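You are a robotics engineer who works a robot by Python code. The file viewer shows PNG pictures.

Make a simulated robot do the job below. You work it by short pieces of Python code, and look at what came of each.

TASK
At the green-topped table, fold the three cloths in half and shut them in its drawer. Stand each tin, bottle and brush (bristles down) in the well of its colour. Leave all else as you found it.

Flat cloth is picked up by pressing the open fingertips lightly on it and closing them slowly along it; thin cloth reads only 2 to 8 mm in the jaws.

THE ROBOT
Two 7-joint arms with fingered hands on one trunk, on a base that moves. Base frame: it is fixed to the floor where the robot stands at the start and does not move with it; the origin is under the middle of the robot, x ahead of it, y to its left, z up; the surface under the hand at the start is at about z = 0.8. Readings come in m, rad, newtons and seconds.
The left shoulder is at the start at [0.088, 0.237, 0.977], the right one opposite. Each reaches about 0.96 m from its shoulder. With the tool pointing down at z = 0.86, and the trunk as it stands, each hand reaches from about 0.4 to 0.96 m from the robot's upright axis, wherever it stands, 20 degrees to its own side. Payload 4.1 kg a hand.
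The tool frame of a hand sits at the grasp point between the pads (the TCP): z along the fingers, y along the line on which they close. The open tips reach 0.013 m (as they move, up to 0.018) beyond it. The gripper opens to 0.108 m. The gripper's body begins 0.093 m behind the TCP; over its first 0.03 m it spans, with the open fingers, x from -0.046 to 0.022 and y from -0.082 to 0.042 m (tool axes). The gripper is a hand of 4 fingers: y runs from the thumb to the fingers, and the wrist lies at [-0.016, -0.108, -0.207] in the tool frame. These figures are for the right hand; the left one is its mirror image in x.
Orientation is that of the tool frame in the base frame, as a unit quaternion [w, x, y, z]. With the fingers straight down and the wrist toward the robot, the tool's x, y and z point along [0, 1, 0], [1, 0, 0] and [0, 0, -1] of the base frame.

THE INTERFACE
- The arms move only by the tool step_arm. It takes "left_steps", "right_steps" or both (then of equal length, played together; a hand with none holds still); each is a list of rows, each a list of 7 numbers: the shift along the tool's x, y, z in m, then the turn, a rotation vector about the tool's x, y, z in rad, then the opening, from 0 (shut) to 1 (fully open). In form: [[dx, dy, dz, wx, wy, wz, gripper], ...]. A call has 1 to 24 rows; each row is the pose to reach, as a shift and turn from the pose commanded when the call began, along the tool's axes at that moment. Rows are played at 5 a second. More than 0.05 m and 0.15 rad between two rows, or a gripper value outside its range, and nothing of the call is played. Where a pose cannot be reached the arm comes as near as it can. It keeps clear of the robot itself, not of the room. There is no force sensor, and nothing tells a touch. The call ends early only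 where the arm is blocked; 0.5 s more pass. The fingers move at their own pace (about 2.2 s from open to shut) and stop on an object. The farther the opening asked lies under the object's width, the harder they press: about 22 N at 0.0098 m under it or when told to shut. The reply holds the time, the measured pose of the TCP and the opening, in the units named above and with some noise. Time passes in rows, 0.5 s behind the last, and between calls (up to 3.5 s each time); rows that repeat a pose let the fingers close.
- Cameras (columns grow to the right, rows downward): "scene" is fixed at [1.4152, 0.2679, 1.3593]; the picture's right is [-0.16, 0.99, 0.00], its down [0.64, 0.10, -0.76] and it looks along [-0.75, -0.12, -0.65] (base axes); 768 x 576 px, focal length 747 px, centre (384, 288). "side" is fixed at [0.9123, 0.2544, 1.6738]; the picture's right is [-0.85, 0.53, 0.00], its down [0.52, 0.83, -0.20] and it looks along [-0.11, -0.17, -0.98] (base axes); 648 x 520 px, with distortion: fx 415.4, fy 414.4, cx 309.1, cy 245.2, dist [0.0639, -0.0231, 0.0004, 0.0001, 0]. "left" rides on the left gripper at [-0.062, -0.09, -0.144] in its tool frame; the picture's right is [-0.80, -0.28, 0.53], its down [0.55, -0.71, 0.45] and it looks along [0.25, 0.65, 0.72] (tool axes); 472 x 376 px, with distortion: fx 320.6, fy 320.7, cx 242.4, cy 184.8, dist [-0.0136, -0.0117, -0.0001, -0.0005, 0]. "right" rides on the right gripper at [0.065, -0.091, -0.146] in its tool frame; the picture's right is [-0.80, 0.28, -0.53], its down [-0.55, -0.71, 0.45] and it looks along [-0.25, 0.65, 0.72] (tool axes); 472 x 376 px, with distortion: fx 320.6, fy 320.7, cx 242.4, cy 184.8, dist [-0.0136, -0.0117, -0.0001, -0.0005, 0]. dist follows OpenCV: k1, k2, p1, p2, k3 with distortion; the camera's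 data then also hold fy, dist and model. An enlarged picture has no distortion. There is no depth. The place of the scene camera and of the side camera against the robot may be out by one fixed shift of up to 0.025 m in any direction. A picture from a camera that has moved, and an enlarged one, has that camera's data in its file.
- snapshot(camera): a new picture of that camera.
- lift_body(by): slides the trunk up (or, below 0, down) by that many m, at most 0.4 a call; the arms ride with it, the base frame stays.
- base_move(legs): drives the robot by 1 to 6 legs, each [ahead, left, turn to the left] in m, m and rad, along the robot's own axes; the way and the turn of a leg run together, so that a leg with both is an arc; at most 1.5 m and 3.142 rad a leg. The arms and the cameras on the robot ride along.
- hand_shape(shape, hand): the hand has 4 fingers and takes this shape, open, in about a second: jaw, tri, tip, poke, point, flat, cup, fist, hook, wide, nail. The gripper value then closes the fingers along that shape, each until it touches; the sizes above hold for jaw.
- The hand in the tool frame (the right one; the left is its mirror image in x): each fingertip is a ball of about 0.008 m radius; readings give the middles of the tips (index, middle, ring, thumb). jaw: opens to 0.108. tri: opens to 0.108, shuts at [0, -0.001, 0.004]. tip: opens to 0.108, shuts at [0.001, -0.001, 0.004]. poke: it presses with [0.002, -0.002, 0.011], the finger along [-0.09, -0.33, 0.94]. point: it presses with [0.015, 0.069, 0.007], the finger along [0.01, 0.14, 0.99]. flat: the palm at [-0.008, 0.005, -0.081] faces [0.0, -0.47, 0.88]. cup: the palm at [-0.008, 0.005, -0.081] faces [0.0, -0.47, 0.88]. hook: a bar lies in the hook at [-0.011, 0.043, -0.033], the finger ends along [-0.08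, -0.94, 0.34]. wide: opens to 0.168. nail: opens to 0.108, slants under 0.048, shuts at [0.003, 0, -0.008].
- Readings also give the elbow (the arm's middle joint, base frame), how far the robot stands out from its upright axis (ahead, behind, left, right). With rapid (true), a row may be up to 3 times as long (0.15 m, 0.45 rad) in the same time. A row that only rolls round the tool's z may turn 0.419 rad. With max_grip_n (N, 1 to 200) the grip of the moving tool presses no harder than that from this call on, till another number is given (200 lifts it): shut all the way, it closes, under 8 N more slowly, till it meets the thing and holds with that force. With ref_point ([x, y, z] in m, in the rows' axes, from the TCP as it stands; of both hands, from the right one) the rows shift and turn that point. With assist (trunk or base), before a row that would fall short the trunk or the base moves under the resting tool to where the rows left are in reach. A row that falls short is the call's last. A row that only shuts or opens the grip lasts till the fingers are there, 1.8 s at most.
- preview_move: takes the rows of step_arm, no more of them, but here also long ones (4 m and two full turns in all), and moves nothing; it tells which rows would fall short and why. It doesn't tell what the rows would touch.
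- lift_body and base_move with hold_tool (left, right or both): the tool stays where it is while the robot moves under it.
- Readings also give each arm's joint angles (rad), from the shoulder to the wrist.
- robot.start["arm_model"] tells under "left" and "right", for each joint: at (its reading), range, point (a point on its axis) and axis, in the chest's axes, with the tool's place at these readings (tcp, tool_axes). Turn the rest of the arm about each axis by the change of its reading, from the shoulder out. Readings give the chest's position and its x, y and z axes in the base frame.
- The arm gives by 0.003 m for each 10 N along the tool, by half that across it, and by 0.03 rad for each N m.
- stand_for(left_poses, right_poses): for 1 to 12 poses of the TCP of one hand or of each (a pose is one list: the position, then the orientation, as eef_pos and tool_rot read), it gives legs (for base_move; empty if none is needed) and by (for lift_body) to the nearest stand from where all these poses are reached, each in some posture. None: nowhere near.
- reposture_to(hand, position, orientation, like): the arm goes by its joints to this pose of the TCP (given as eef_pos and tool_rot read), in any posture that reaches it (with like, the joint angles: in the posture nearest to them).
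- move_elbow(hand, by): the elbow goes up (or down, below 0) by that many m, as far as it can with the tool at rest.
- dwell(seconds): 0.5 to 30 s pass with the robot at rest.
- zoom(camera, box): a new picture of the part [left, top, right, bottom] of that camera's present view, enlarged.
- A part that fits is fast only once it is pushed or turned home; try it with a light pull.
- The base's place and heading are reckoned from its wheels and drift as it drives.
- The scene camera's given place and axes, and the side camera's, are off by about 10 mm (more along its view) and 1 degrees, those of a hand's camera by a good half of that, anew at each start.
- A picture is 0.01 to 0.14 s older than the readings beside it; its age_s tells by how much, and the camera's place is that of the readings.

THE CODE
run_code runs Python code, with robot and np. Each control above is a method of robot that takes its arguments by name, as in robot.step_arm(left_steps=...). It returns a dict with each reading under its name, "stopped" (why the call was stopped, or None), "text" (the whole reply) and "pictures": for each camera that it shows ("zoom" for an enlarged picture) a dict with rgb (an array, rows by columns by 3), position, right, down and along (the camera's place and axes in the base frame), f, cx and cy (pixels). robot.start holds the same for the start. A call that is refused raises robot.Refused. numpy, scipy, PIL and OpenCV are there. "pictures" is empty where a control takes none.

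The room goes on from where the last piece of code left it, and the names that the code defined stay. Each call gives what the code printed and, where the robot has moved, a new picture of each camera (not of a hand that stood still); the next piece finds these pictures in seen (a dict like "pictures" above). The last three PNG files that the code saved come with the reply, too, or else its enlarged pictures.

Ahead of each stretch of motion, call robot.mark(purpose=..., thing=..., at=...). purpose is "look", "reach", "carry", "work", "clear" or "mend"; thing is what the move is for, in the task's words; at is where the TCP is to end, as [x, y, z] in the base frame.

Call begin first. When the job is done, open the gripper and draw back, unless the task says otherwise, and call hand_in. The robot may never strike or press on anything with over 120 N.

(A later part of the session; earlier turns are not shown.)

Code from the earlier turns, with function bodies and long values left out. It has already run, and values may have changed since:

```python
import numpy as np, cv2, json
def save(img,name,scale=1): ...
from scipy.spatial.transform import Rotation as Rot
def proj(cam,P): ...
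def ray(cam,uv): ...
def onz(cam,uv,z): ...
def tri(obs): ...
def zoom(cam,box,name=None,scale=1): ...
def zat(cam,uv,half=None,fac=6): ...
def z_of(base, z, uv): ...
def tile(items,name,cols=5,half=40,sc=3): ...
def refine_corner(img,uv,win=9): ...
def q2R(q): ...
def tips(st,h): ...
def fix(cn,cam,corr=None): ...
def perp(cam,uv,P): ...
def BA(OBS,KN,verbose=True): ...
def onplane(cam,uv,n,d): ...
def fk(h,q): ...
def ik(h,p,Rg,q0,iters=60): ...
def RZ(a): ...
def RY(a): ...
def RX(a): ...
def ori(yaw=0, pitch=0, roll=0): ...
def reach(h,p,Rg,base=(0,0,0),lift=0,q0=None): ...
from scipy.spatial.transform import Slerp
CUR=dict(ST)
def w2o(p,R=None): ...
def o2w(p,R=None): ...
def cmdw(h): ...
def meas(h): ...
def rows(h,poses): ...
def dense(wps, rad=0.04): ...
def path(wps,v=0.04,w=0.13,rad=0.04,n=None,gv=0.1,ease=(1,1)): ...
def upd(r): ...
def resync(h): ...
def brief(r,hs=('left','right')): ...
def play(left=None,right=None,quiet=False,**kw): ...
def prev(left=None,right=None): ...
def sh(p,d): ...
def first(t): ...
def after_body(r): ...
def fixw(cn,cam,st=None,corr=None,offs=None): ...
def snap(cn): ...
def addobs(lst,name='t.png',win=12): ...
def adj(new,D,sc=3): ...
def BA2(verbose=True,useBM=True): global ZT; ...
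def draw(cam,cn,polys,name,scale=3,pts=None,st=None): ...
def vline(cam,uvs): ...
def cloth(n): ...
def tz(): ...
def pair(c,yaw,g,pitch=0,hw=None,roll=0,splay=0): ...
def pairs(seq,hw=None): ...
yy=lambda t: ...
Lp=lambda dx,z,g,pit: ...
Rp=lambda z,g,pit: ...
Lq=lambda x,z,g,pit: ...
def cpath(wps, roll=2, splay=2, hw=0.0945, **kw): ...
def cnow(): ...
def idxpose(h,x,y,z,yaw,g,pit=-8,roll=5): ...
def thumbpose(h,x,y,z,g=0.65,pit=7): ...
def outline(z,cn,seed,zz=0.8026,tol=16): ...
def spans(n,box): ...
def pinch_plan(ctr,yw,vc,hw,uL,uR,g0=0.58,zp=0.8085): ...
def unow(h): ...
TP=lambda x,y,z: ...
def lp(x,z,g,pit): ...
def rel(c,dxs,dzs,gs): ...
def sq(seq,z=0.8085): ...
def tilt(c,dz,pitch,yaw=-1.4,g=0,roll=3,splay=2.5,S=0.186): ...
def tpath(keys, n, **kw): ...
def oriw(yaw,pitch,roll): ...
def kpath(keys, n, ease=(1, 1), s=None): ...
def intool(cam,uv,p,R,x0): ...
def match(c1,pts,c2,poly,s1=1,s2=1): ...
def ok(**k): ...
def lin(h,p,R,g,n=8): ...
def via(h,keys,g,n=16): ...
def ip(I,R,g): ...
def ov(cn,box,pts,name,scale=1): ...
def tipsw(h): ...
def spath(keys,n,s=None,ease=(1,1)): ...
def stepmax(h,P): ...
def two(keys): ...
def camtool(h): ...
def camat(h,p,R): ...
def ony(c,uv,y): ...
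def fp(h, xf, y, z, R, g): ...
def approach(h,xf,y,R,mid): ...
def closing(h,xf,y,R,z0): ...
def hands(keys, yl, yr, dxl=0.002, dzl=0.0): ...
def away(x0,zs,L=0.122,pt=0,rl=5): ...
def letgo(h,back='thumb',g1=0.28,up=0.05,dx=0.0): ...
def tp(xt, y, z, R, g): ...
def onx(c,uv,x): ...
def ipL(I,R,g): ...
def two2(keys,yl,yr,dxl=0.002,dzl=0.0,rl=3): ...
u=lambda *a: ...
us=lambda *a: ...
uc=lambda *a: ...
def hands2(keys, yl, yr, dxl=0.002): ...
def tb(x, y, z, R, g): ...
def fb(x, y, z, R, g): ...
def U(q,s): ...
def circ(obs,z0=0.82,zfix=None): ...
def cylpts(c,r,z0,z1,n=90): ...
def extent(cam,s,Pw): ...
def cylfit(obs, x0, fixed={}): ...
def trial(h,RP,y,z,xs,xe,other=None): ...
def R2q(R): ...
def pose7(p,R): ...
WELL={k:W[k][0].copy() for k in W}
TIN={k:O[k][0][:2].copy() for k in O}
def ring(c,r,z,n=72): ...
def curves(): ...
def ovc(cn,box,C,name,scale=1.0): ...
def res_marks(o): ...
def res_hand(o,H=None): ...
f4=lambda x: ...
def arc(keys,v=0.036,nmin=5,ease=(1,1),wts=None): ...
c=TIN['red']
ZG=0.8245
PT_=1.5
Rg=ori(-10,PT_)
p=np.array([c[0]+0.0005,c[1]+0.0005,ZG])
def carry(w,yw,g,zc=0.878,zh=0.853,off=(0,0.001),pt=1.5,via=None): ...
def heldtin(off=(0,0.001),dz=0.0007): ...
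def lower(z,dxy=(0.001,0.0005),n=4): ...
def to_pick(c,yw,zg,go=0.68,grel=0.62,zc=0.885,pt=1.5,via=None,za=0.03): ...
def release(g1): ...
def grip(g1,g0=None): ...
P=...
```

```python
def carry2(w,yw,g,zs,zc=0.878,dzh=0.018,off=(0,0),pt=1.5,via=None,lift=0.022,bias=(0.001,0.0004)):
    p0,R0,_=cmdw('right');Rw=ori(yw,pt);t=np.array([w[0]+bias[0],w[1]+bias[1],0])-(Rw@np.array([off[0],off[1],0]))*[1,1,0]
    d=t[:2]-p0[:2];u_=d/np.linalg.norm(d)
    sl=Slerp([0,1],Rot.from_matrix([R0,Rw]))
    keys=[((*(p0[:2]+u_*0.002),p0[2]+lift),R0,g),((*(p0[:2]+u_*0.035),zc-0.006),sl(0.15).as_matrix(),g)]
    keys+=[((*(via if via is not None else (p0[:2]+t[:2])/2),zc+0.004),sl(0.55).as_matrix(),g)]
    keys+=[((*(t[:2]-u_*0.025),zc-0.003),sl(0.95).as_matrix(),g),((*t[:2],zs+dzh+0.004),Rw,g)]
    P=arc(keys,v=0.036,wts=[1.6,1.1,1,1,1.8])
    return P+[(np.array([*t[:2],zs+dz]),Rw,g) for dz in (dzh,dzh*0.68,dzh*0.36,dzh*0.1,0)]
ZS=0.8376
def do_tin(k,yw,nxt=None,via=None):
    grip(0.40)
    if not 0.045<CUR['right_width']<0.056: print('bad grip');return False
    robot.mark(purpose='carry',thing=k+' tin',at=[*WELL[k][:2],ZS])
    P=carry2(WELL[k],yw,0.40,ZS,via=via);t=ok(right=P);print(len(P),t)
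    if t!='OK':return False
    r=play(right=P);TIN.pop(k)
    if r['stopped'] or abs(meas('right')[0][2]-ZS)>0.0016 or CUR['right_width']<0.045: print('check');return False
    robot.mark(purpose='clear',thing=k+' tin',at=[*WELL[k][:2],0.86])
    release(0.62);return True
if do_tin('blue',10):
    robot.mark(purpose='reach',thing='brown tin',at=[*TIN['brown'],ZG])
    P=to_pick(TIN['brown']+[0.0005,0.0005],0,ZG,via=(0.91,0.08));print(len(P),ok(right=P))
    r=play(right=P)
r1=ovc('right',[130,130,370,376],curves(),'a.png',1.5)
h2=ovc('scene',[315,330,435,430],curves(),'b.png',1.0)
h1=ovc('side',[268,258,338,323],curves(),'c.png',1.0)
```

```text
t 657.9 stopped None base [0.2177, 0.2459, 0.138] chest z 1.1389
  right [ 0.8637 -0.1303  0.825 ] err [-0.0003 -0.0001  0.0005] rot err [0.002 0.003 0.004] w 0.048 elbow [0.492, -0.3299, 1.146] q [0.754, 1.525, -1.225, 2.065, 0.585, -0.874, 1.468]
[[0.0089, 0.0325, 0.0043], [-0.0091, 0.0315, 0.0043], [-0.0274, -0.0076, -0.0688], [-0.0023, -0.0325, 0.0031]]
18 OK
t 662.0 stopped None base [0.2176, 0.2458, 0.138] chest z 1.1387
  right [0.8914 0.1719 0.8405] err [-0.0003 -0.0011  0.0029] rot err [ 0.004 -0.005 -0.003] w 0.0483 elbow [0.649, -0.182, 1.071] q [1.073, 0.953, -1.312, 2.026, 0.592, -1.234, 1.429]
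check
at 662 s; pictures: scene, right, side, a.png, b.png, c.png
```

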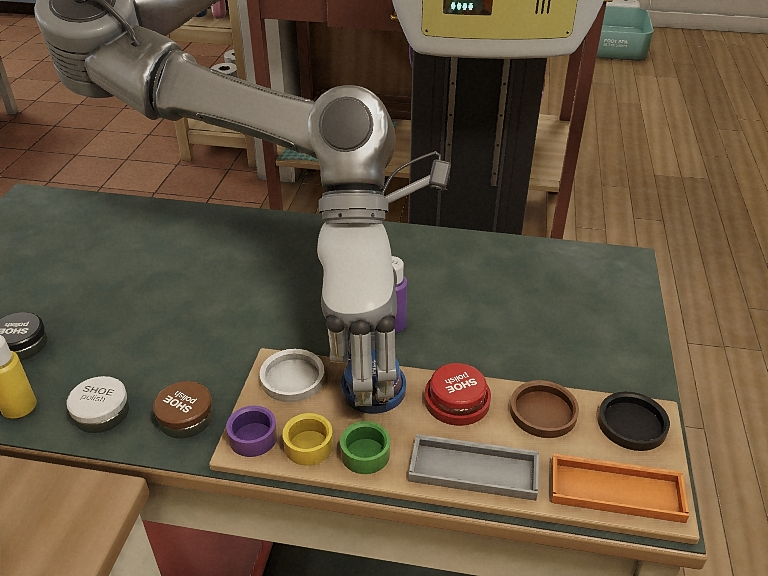

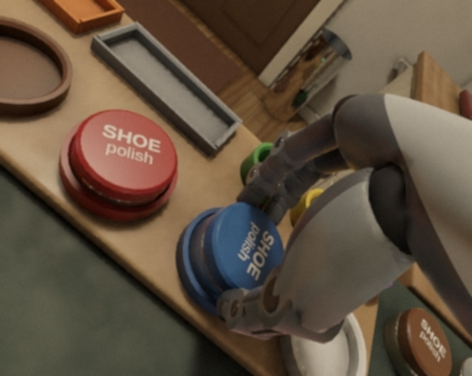

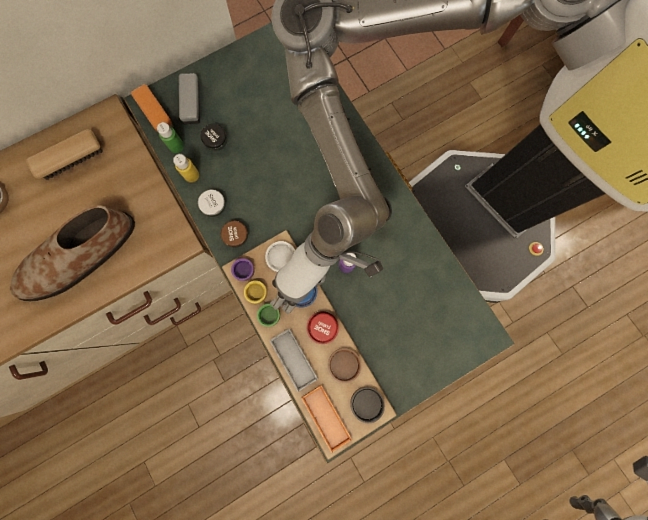

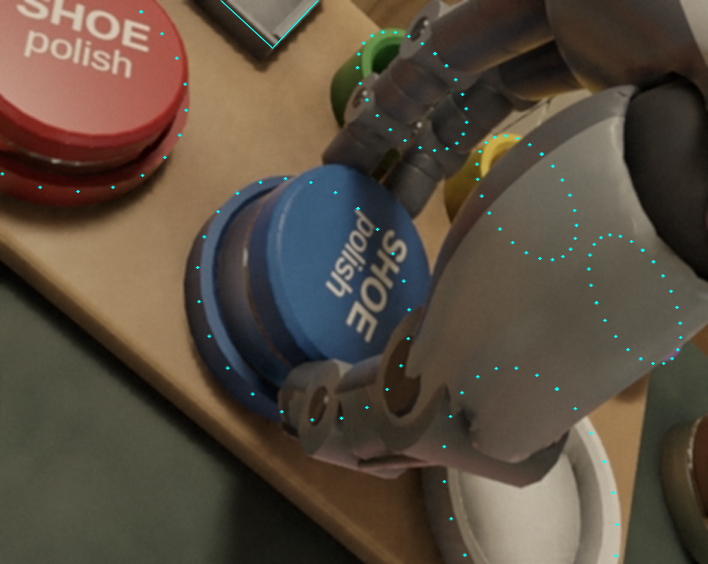

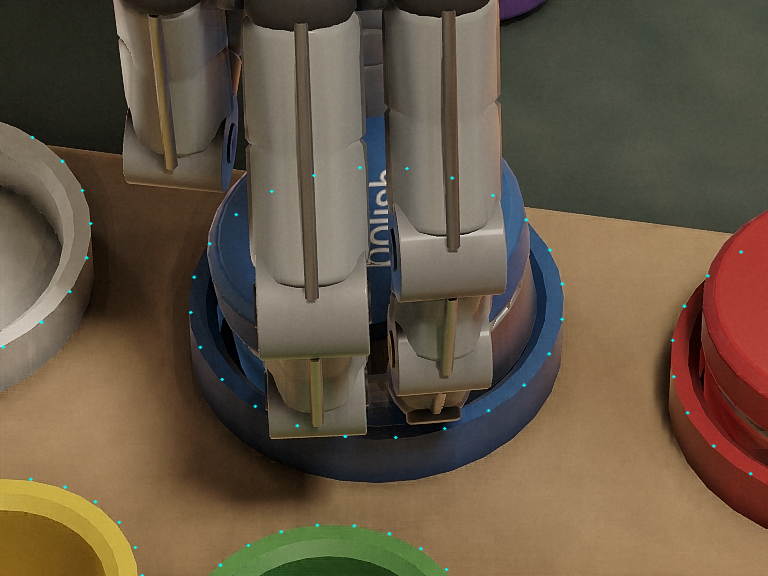

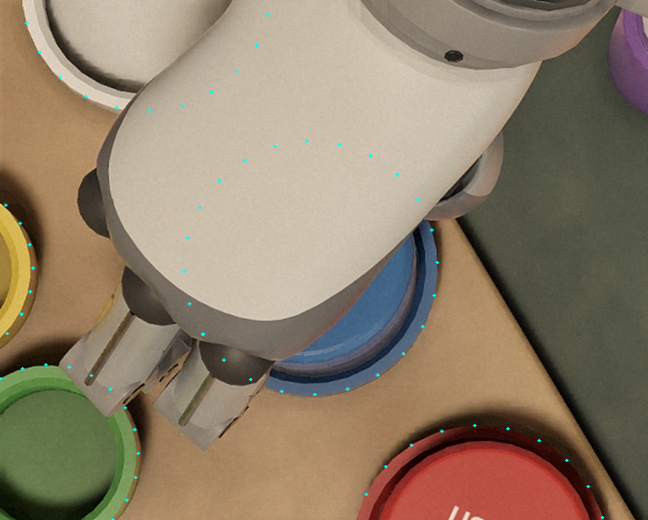

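```python
print(CUR['right_fingertips'],tipsw('right'))
def wellc(k): 
    w=WELL[k];return [ring(w,w[3],w[2]),ring(w,w[3]-0.0053,w[2]-0.002)]
r1=ovc('right',[165,185,300,325],wellc('blue'),'a.png',2.0)
h2=ovc('scene',[335,345,415,420],wellc('blue'),'b.png',1.3)
h1=ovc('side',[284,275,324,312],wellc('blue'),'c.png',1.4)
```

```text
[[0.0104, 0.0319, 0.0039], [-0.0091, 0.0315, 0.0043], [-0.0276, -0.0047, -0.0712], [-0.0025, -0.0331, 0.0024]] [[0.9212 0.1877 0.8376]
 [0.9241 0.1684 0.8372]
 [0.8893 0.1433 0.9114]
 [0.8593 0.1638 0.8371]]
at 662 s; pictures: a.png, b.png, c.png
```

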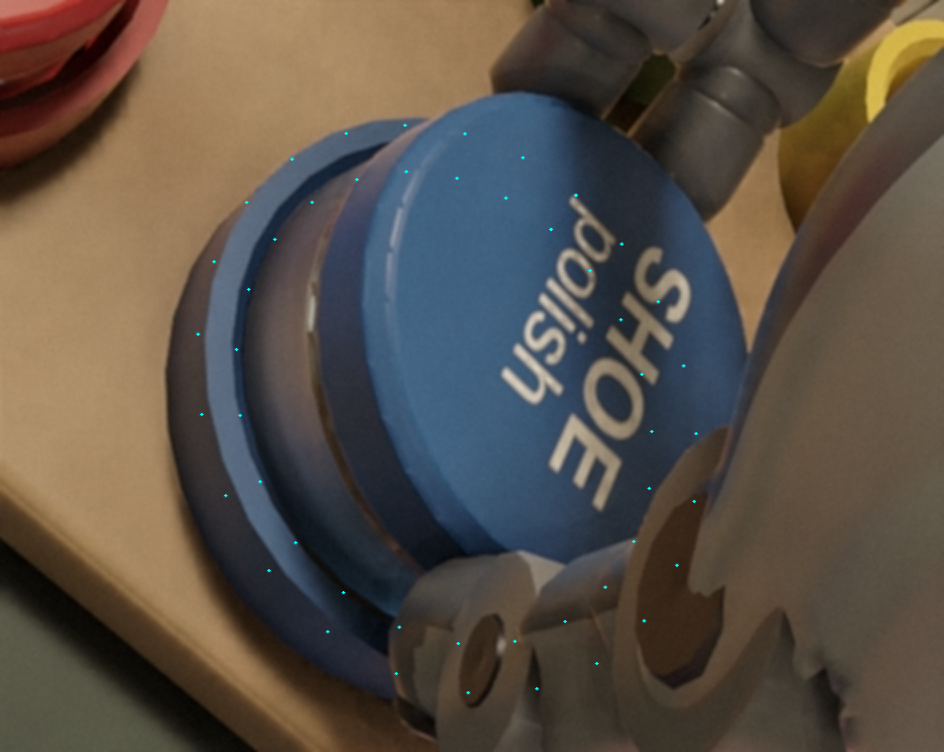

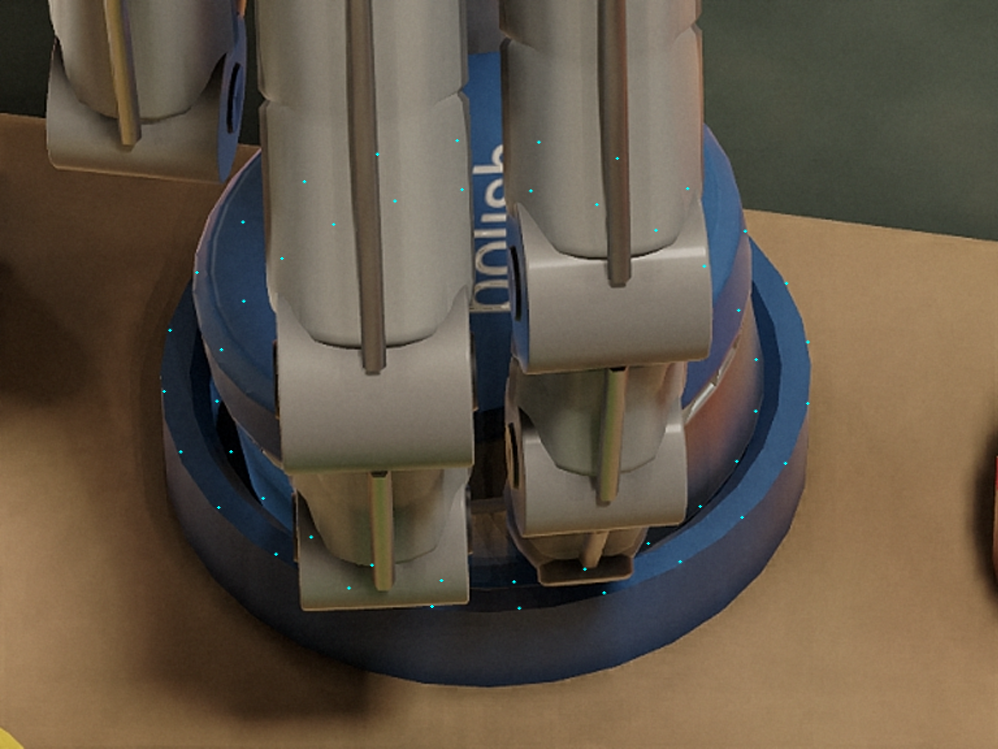

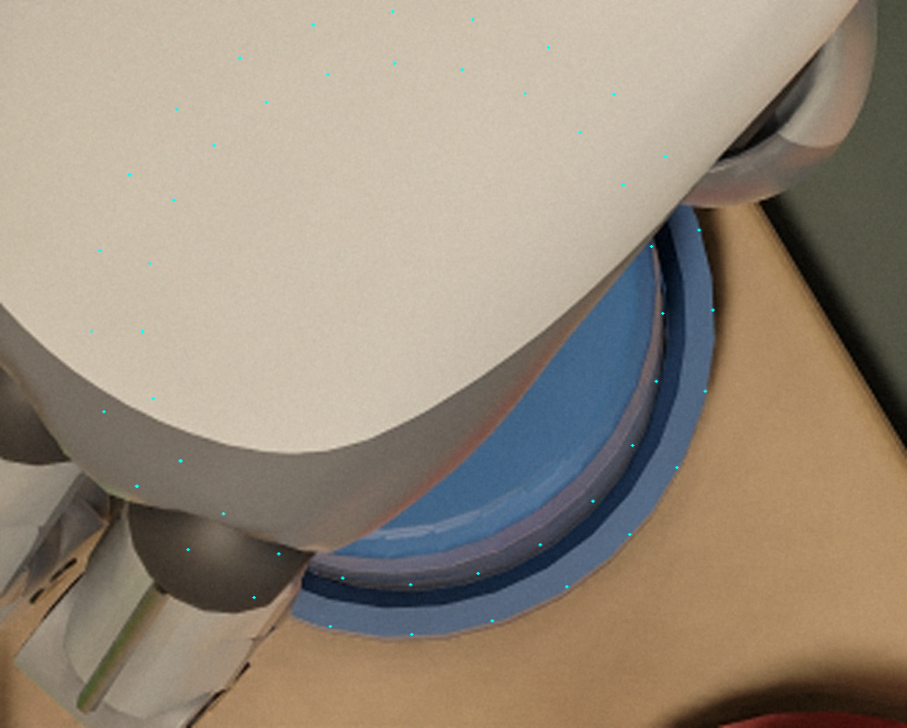

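```python
robot.mark(purpose='mend',thing='blue tin',at=[0.892,0.1705,ZS])
p,R,g=cmdw('right')
r=play(right=[(p+[0.0002,-0.001,0.0015],R,g),(p+[0.0004,-0.0025,0.0015],R,g),(p+[0.0004,-0.0028,0.0005],R,g),(p+[0.0004,-0.0028,0],R,g)])
r1=ovc('right',[165,185,300,325],wellc('blue'),'a.png',1.6)
h2=ovc('scene',[335,345,415,420],wellc('blue'),'b.png',1.0)
h1=ovc('side',[284,275,324,312],wellc('blue'),'c.png',1.0)
```

```text
t 664.1 stopped None base [0.2176, 0.2459, 0.138] chest z 1.1387
  right [0.8917 0.1703 0.8384] err [-0.0004  0.0001  0.0008] rot err [ 0.002 -0.001 -0.001] w 0.0483 elbow [0.648, -0.184, 1.071] q [1.068, 0.958, -1.312, 2.026, 0.592, -1.227, 1.426]
at 664 s; pictures: scene, side, a.png, b.png, c.png
```

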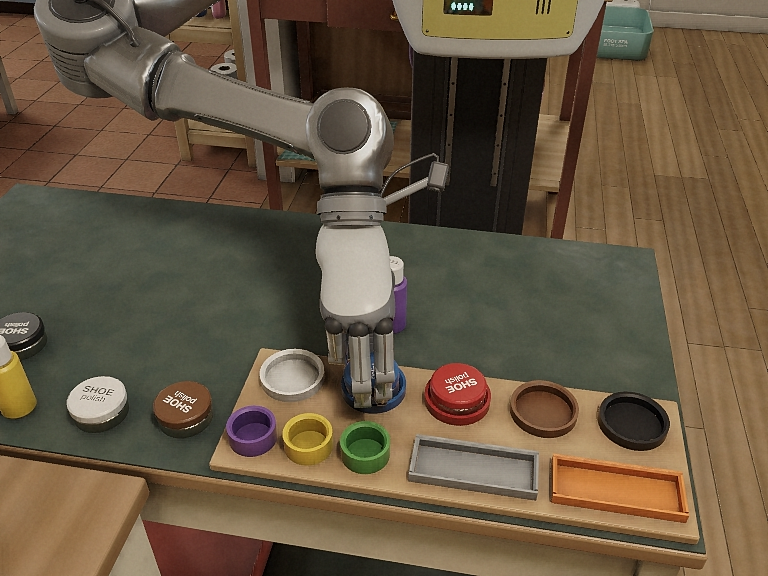

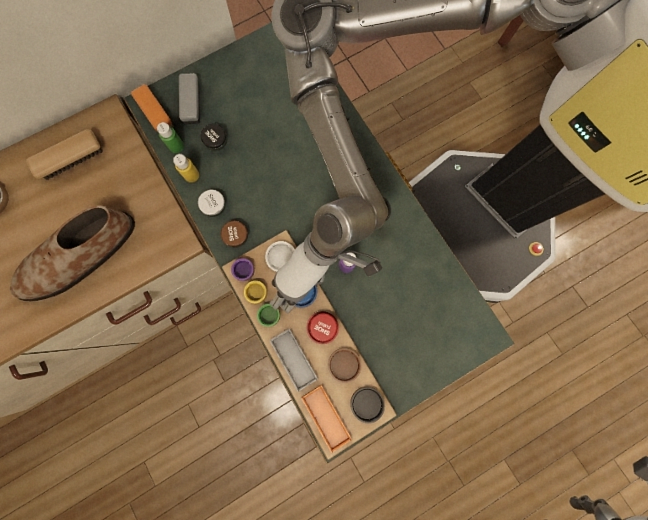

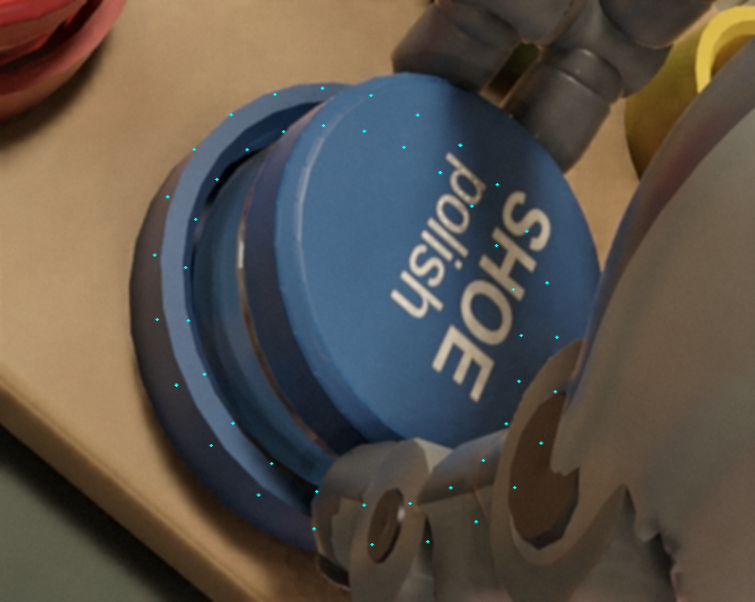

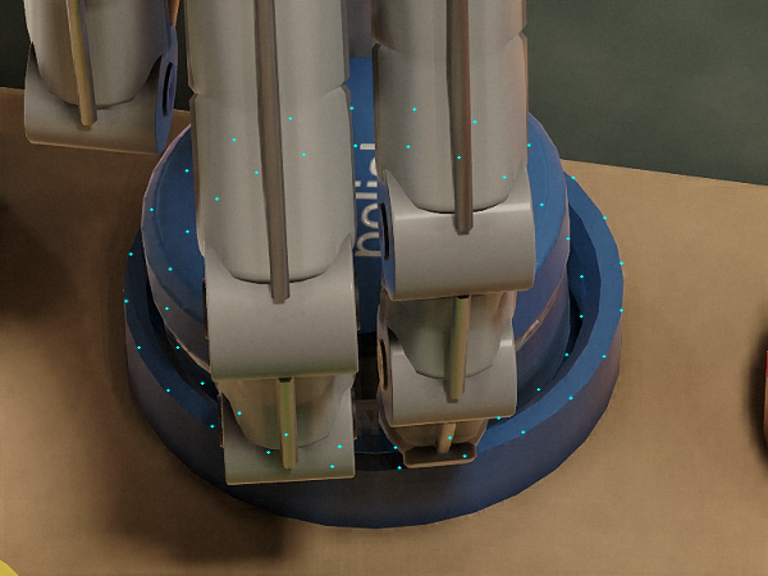

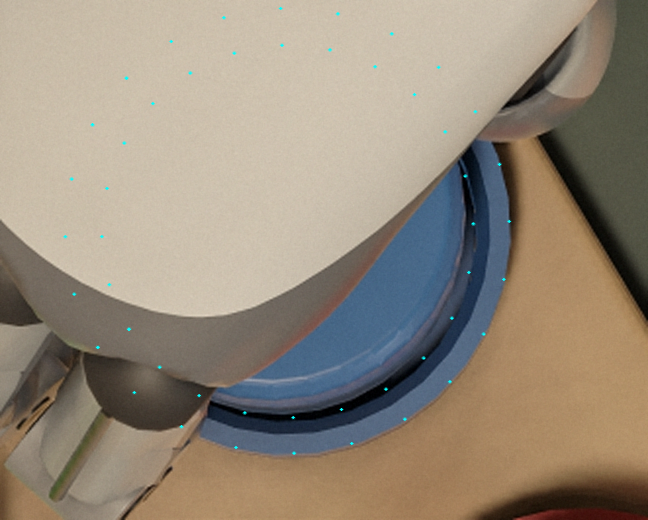

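```python
robot.mark(purpose='clear',thing='blue tin',at=[0.892,0.17,0.86])
release(0.62)
c=TIN['brown']+[0.0005,0.0005]
robot.mark(purpose='reach',thing='brown tin',at=[float(c[0]),float(c[1]),ZG])
P=to_pick(c,0,ZG,via=(0.91,0.08))
print(len(P)); 
r=play(right=P)
print(meas('right')[0])
```

```text
10
t 668.6 stopped None base [0.2176, 0.2459, 0.138] chest z 1.1392
  right [ 0.9477 -0.0097  0.8252] err [-0.0006 -0.0006  0.0007] rot err [ 0.003 -0.002 -0.002] w 0.0736 elbow [0.588, -0.2619, 1.096] q [0.951, 1.206, -1.25, 1.869, 0.668, -0.986, 1.314]
[ 0.9477 -0.0097  0.8252]
at 669 s; pictures: scene, right, side
```

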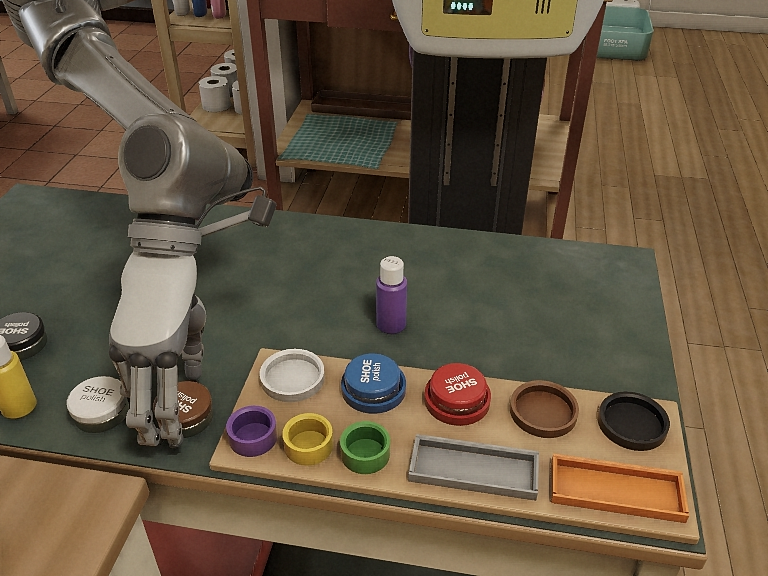

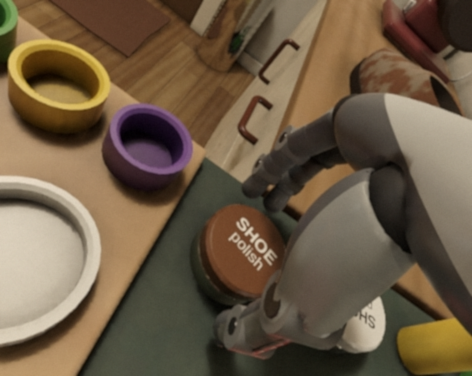

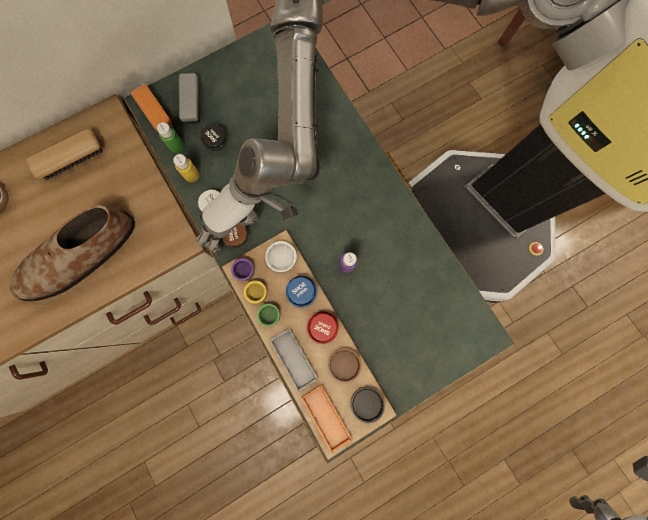

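```python
C=[]
for k in ('blue','red'):
    w=WELL[k];C+=[ring(w[:2],0.0265,0.8385)]
c=ovc('scene',[330,335,510,440],C,'a.png',1.3)
c=ovc('right',[170,150,330,370],[ring(TIN['brown'],0.0278,0.8245)],'b.png',1.3)
print(tipsw('right'))
```

```text
[[ 0.9919 -0.0011  0.8222]
 [ 0.9913 -0.019   0.8222]
 [ 0.9372 -0.0369  0.8846]
 [ 0.9035 -0.0141  0.8206]]
at 669 s; pictures: a.png, b.png
```

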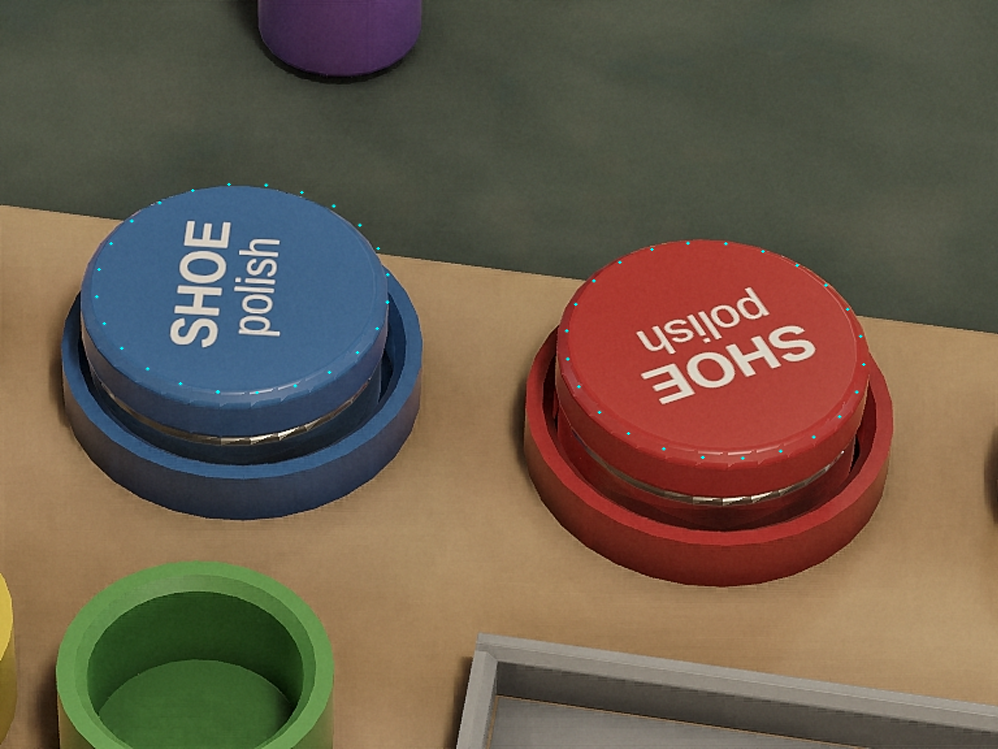

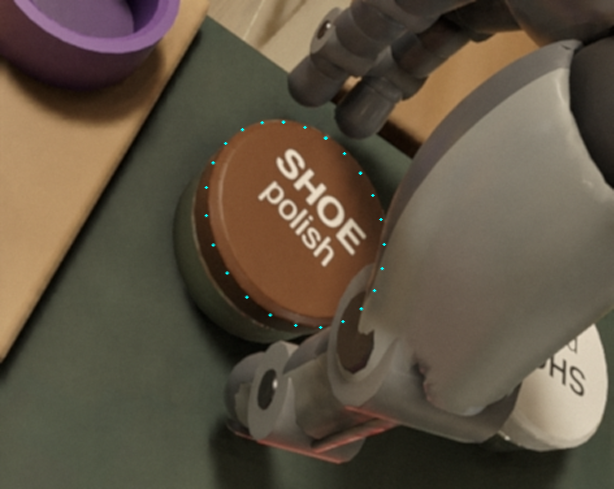

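```python
grip(0.40)
print(meas('right')[0], CUR.get('right_gripper_width', None))
w=WELL['brown']
P=carry(w,20,0.40,zc=0.882,via=(0.915,0.17))
print(len(P), prev(right=P) if False else '')
z=ovc('right',[170,150,330,370],[ring(TIN['brown'],0.0278,0.8245)]+heldtin(),'b.png',1.3)
```

```text
t 670.5 stopped None base [0.2177, 0.2459, 0.138] chest z 1.1393
  right [ 0.9487 -0.0093  0.8254] err [ 0.0004 -0.0002  0.0009] rot err [ 0.003 -0.002 -0.002] w 0.0483 elbow [0.588, -0.261, 1.096] q [0.953, 1.204, -1.25, 1.868, 0.67, -0.986, 1.312]
[[0.0093, 0.0332, 0.0044], [-0.009, 0.0324, 0.0036], [-0.0271, -0.0058, -0.0705], [-0.0029, -0.0319, 0.0033]]
[ 0.9487 -0.0093  0.8254] None
14
at 671 s; pictures: scene, right, side, b.png
```

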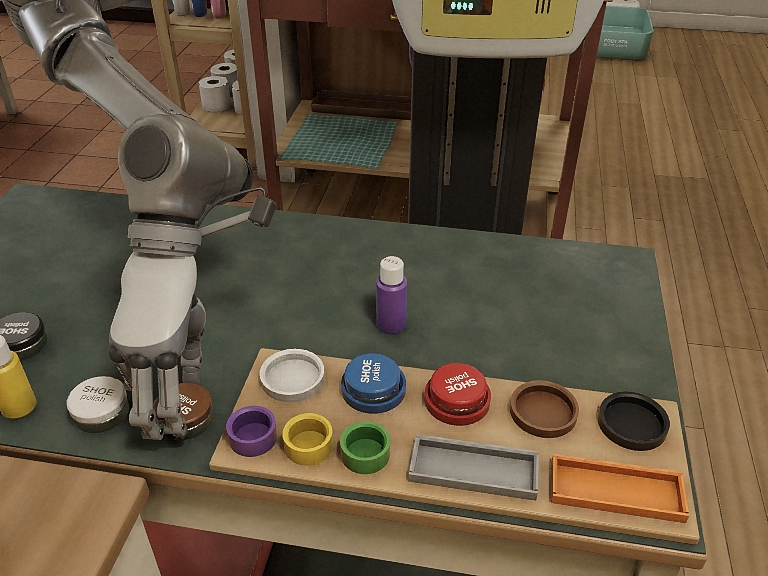

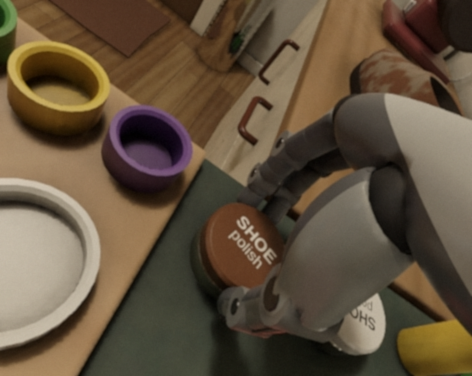

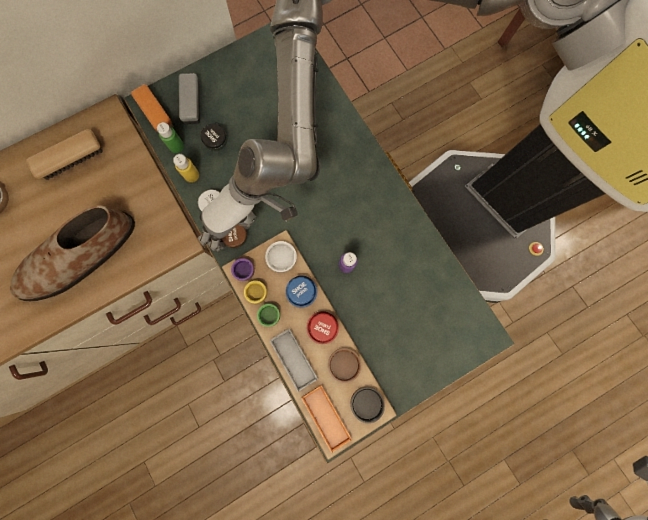

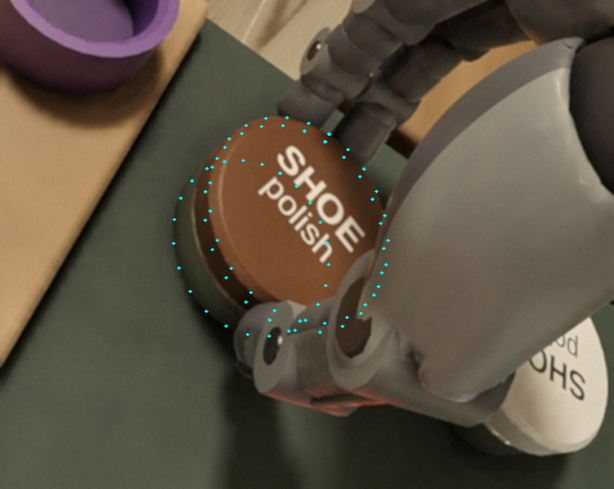

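```python
del TIN['brown']
robot.mark(purpose='carry',thing='brown tin',at=[float(w[0]),float(w[1]),ZS])
r=play(right=P)
print(meas('right')[0], w)
z=ovc('right',[150,130,350,376],wellc('brown')+heldtin(),'b.png',1.5)
z=ovc('scene',[480,330,610,450],wellc('brown')+heldtin(),'a.png',1.2)
```

```text
t 674.6 stopped None base [0.2176, 0.2459, 0.138] chest z 1.1374
  right [0.8927 0.3434 0.8531] err [-0.0011 -0.0004  0.0001] rot err [-0.    -0.001 -0.002] w 0.0486 elbow [0.702, -0.046, 1.065] q [1.236, 0.602, -1.347, 1.801, 0.66, -1.26, 1.36]
[0.8927 0.3434 0.8531] [0.8948 0.3441 0.8235 0.033 ]
at 675 s; pictures: scene, right, side, b.png, a.png
```

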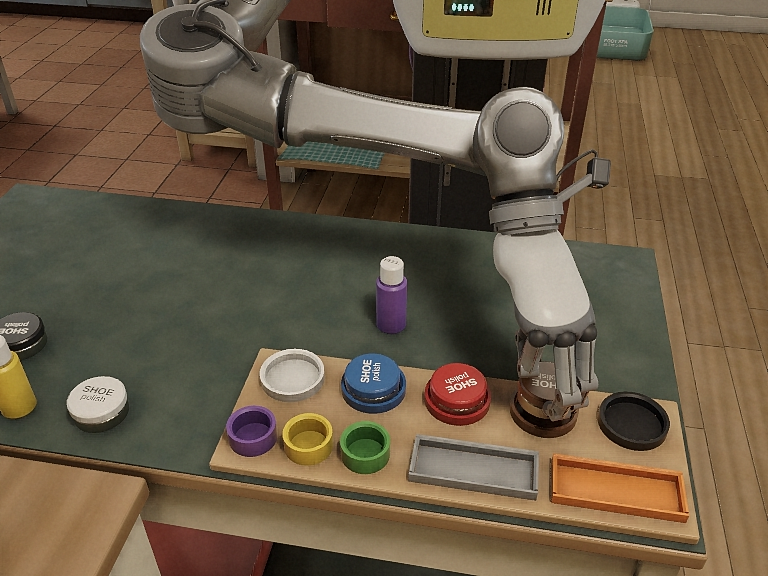

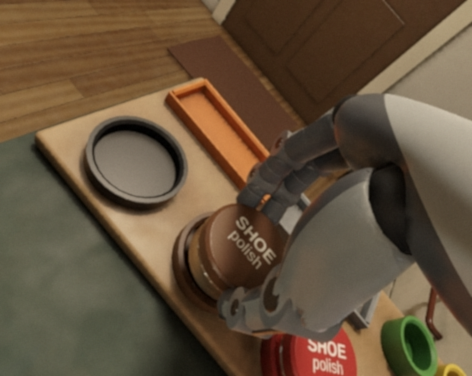

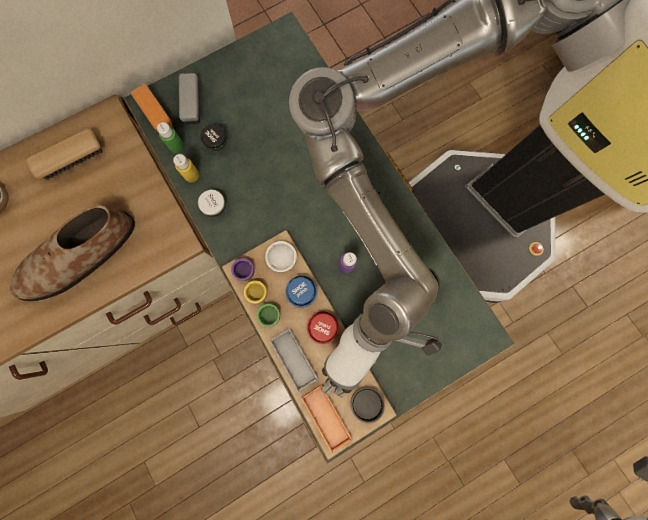

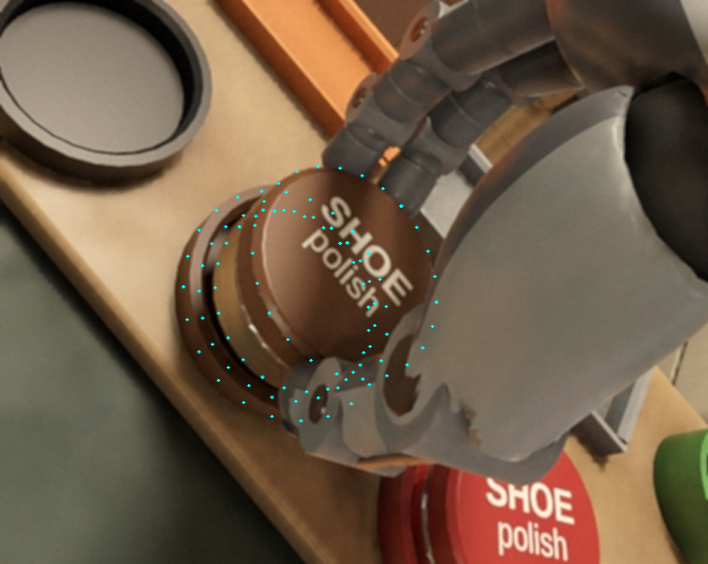

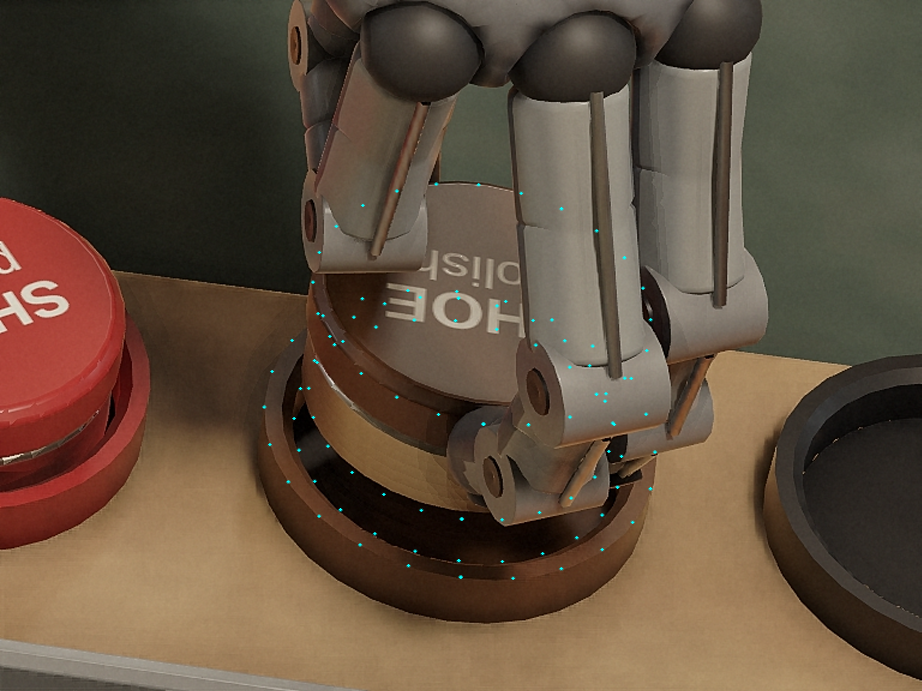

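```python
s=lower(ZS,dxy=(0.001,0.0))
print(s, meas('right')[0])
z=ovc('scene',[480,330,610,450],wellc('brown')+heldtin(),'a.png',1.0)
z=ovc('right',[150,130,350,376],wellc('brown')+heldtin(),'b.png',1.3)
```

```text
t 675.9 stopped None base [0.2177, 0.2459, 0.138] chest z 1.1374
  right [0.8943 0.3434 0.8385] err [-0.0005 -0.0004  0.0009] rot err [-0.    -0.001 -0.002] w 0.0486 elbow [0.7, -0.044, 1.056] q [1.215, 0.592, -1.358, 1.78, 0.635, -1.241, 1.36]
True [0.8943 0.3434 0.8385]
at 676 s; pictures: scene, right, side, a.png, b.png
```

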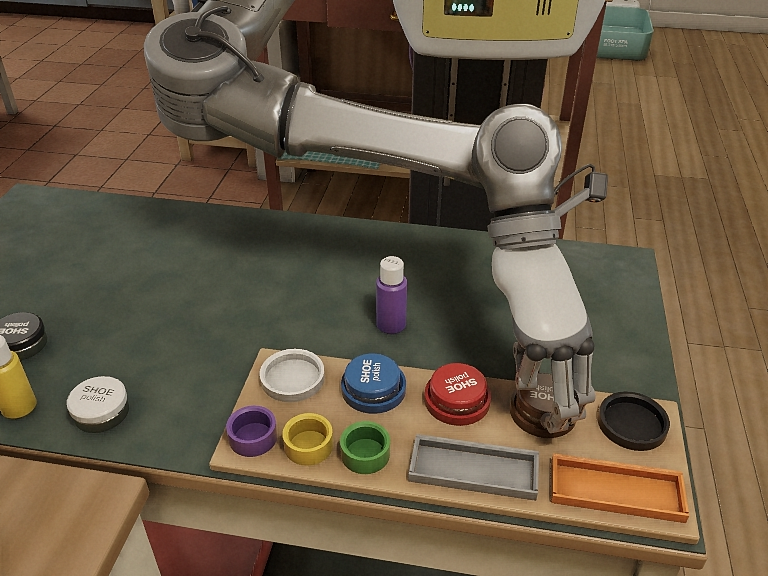

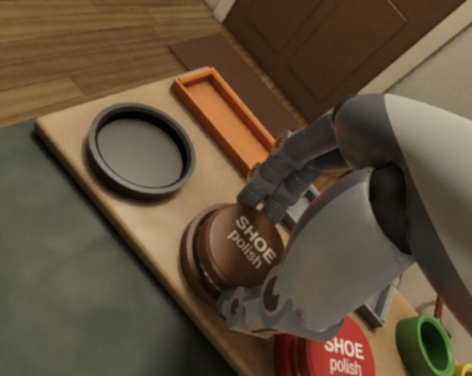

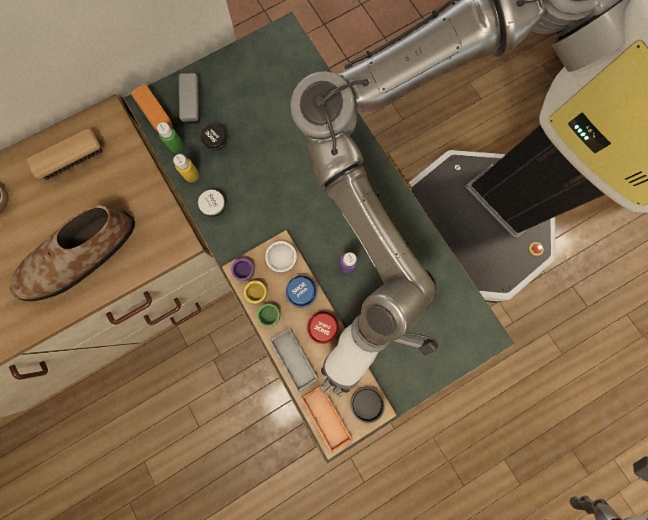

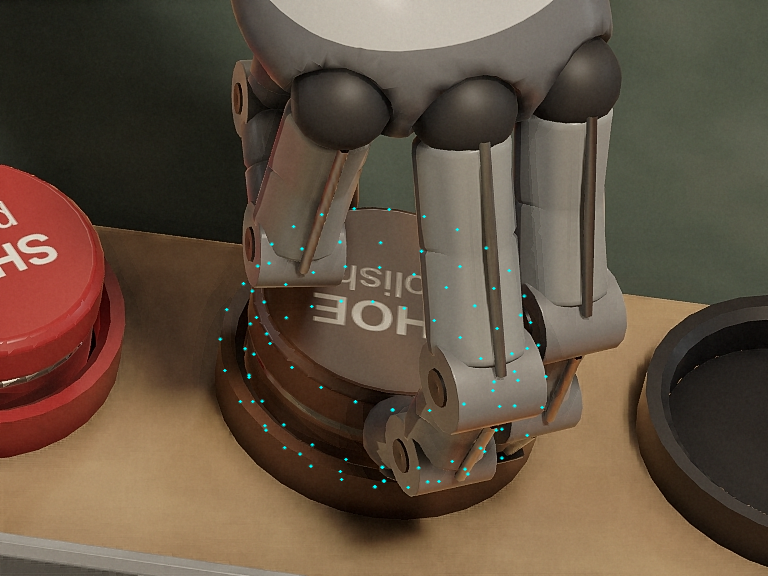

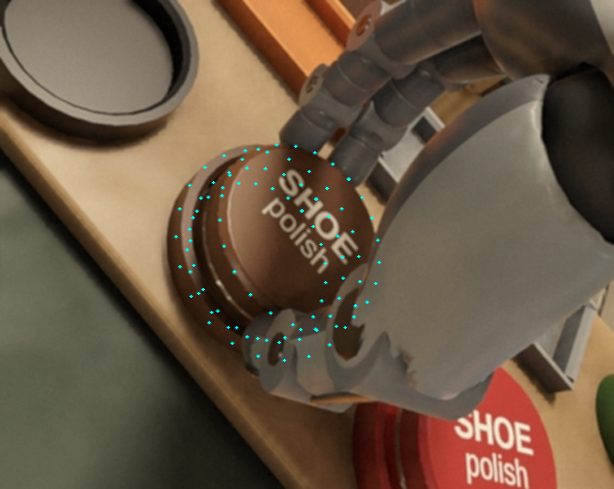

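```python
robot.mark(purpose='clear',thing='brown tin',at=[0.894,0.343,0.86])
release(0.62)
c=TIN['white']+[0.0005,0.0008]
robot.mark(purpose='reach',thing='white tin',at=[float(c[0]),float(c[1]),ZG])
P=to_pick(c,0,ZG,via=(0.918,0.125))
print(len(P)); 
r=play(right=P)
print(meas('right')[0])
z=ovc('right',[170,150,330,370],[ring(TIN['white'],0.0278,0.8245)],'b.png',1.3)
z=ovc('scene',[420,330,610,450],[ring(WELL['brown'],0.0265,0.8385)],'a.png',1.0)
```

```text
17
t 682.1 stopped None base [0.2176, 0.2459, 0.138] chest z 1.1408
  right [ 0.9555 -0.0955  0.8249] err [ 0.0001 -0.0004  0.0004] rot err [0.003 0.004 0.003] w 0.073 elbow [0.557, -0.289, 1.114] q [0.899, 1.319, -1.229, 1.785, 0.768, -0.82, 1.161]
[ 0.9555 -0.0955  0.8249]
at 682 s; pictures: scene, right, side, b.png, a.png
```

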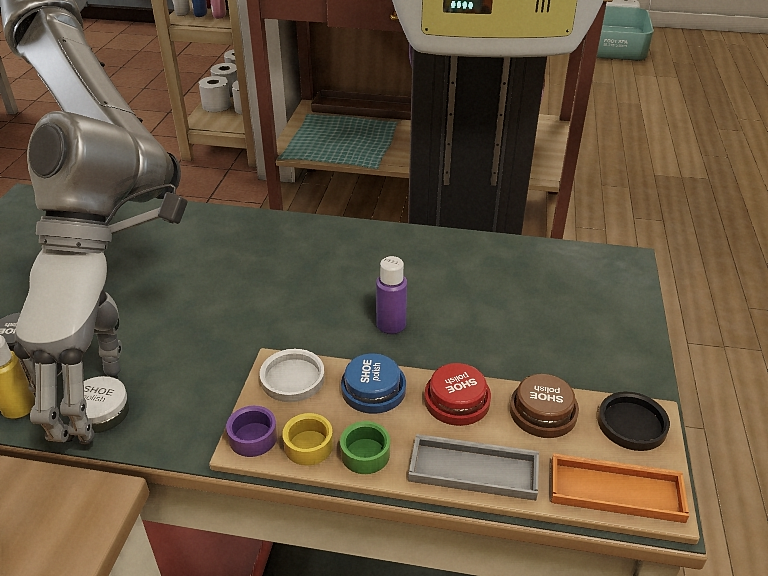

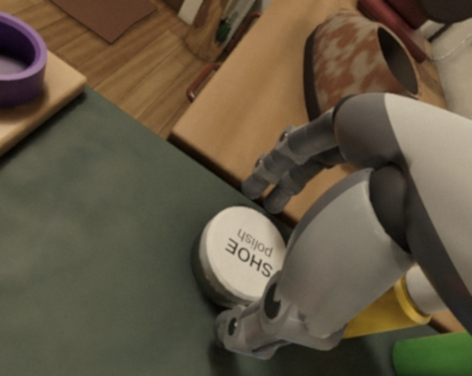

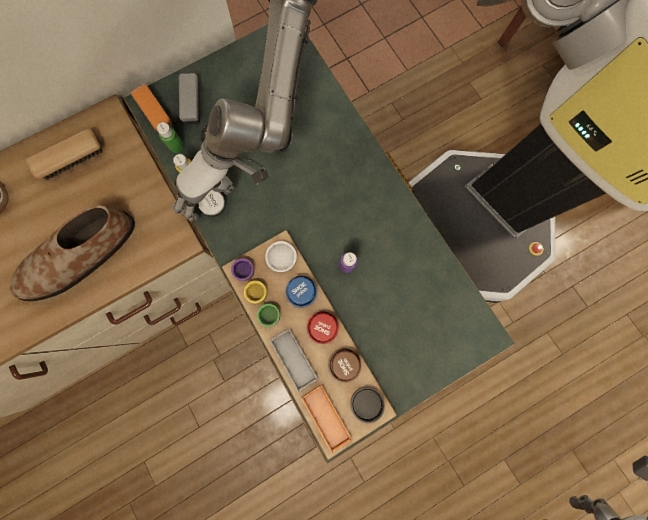

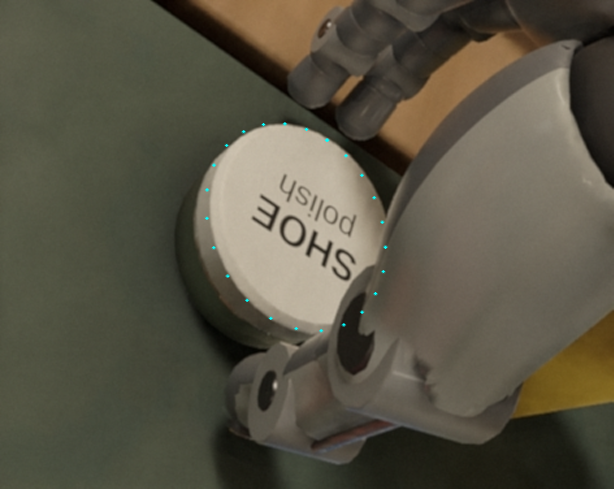

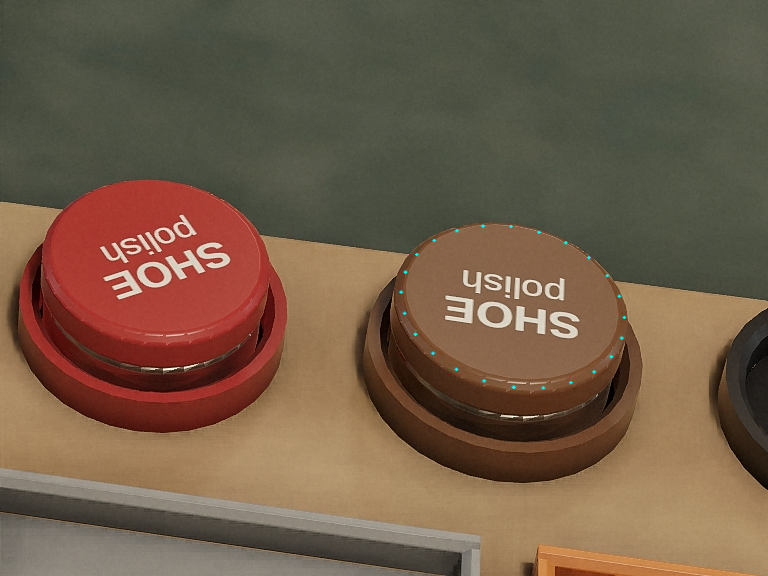

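```python
r=grip(0.40)
wd=r.get('right_gripper_width',None)
tp=np.array(CUR['right_fingertips'])
assert abs(tp[0,1]-tp[3,1]-0.065)<0.003
w=WELL['white'];del TIN['white']
robot.mark(purpose='carry',thing='white tin',at=[float(w[0]),float(w[1]),ZS])
P=carry(w,5,0.40,zc=0.872)
r=play(right=P)
print(meas('right')[0], w)
z=ovc('right',[150,130,350,376],wellc('white')+heldtin(),'b.png',1.5)
z=ovc('scene',[230,290,360,410],wellc('white')+heldtin(),'a.png',1.2)
```

```text
t 684.4 stopped None base [0.2176, 0.2459, 0.138] chest z 1.1408
  right [ 0.9556 -0.0955  0.8249] err [ 0.0002 -0.0004  0.0004] rot err [0.001 0.002 0.003] w 0.0493 elbow [0.557, -0.289, 1.114] q [0.899, 1.319, -1.229, 1.785, 0.768, -0.82, 1.162]
[[0.0088, 0.0327, 0.005], [-0.0089, 0.0329, 0.0041], [-0.0266, -0.006, -0.0678], [-0.0033, -0.0312, 0.0029]]
t 686.7 stopped None base [0.2176, 0.2459, 0.138] chest z 1.1389
  right [0.8871 0.0866 0.854 ] err [-0.0006  0.0001  0.001 ] rot err [-0.004  0.001  0.001] w 0.0493 elbow [0.609, -0.24, 1.094] q [1.011, 1.141, -1.262, 2.105, 0.625, -1.199, 1.421]
[0.8871 0.0866 0.854 ] [0.8887 0.0866 0.8233 0.0331]
at 687 s; pictures: scene, right, side, b.png, a.png
```

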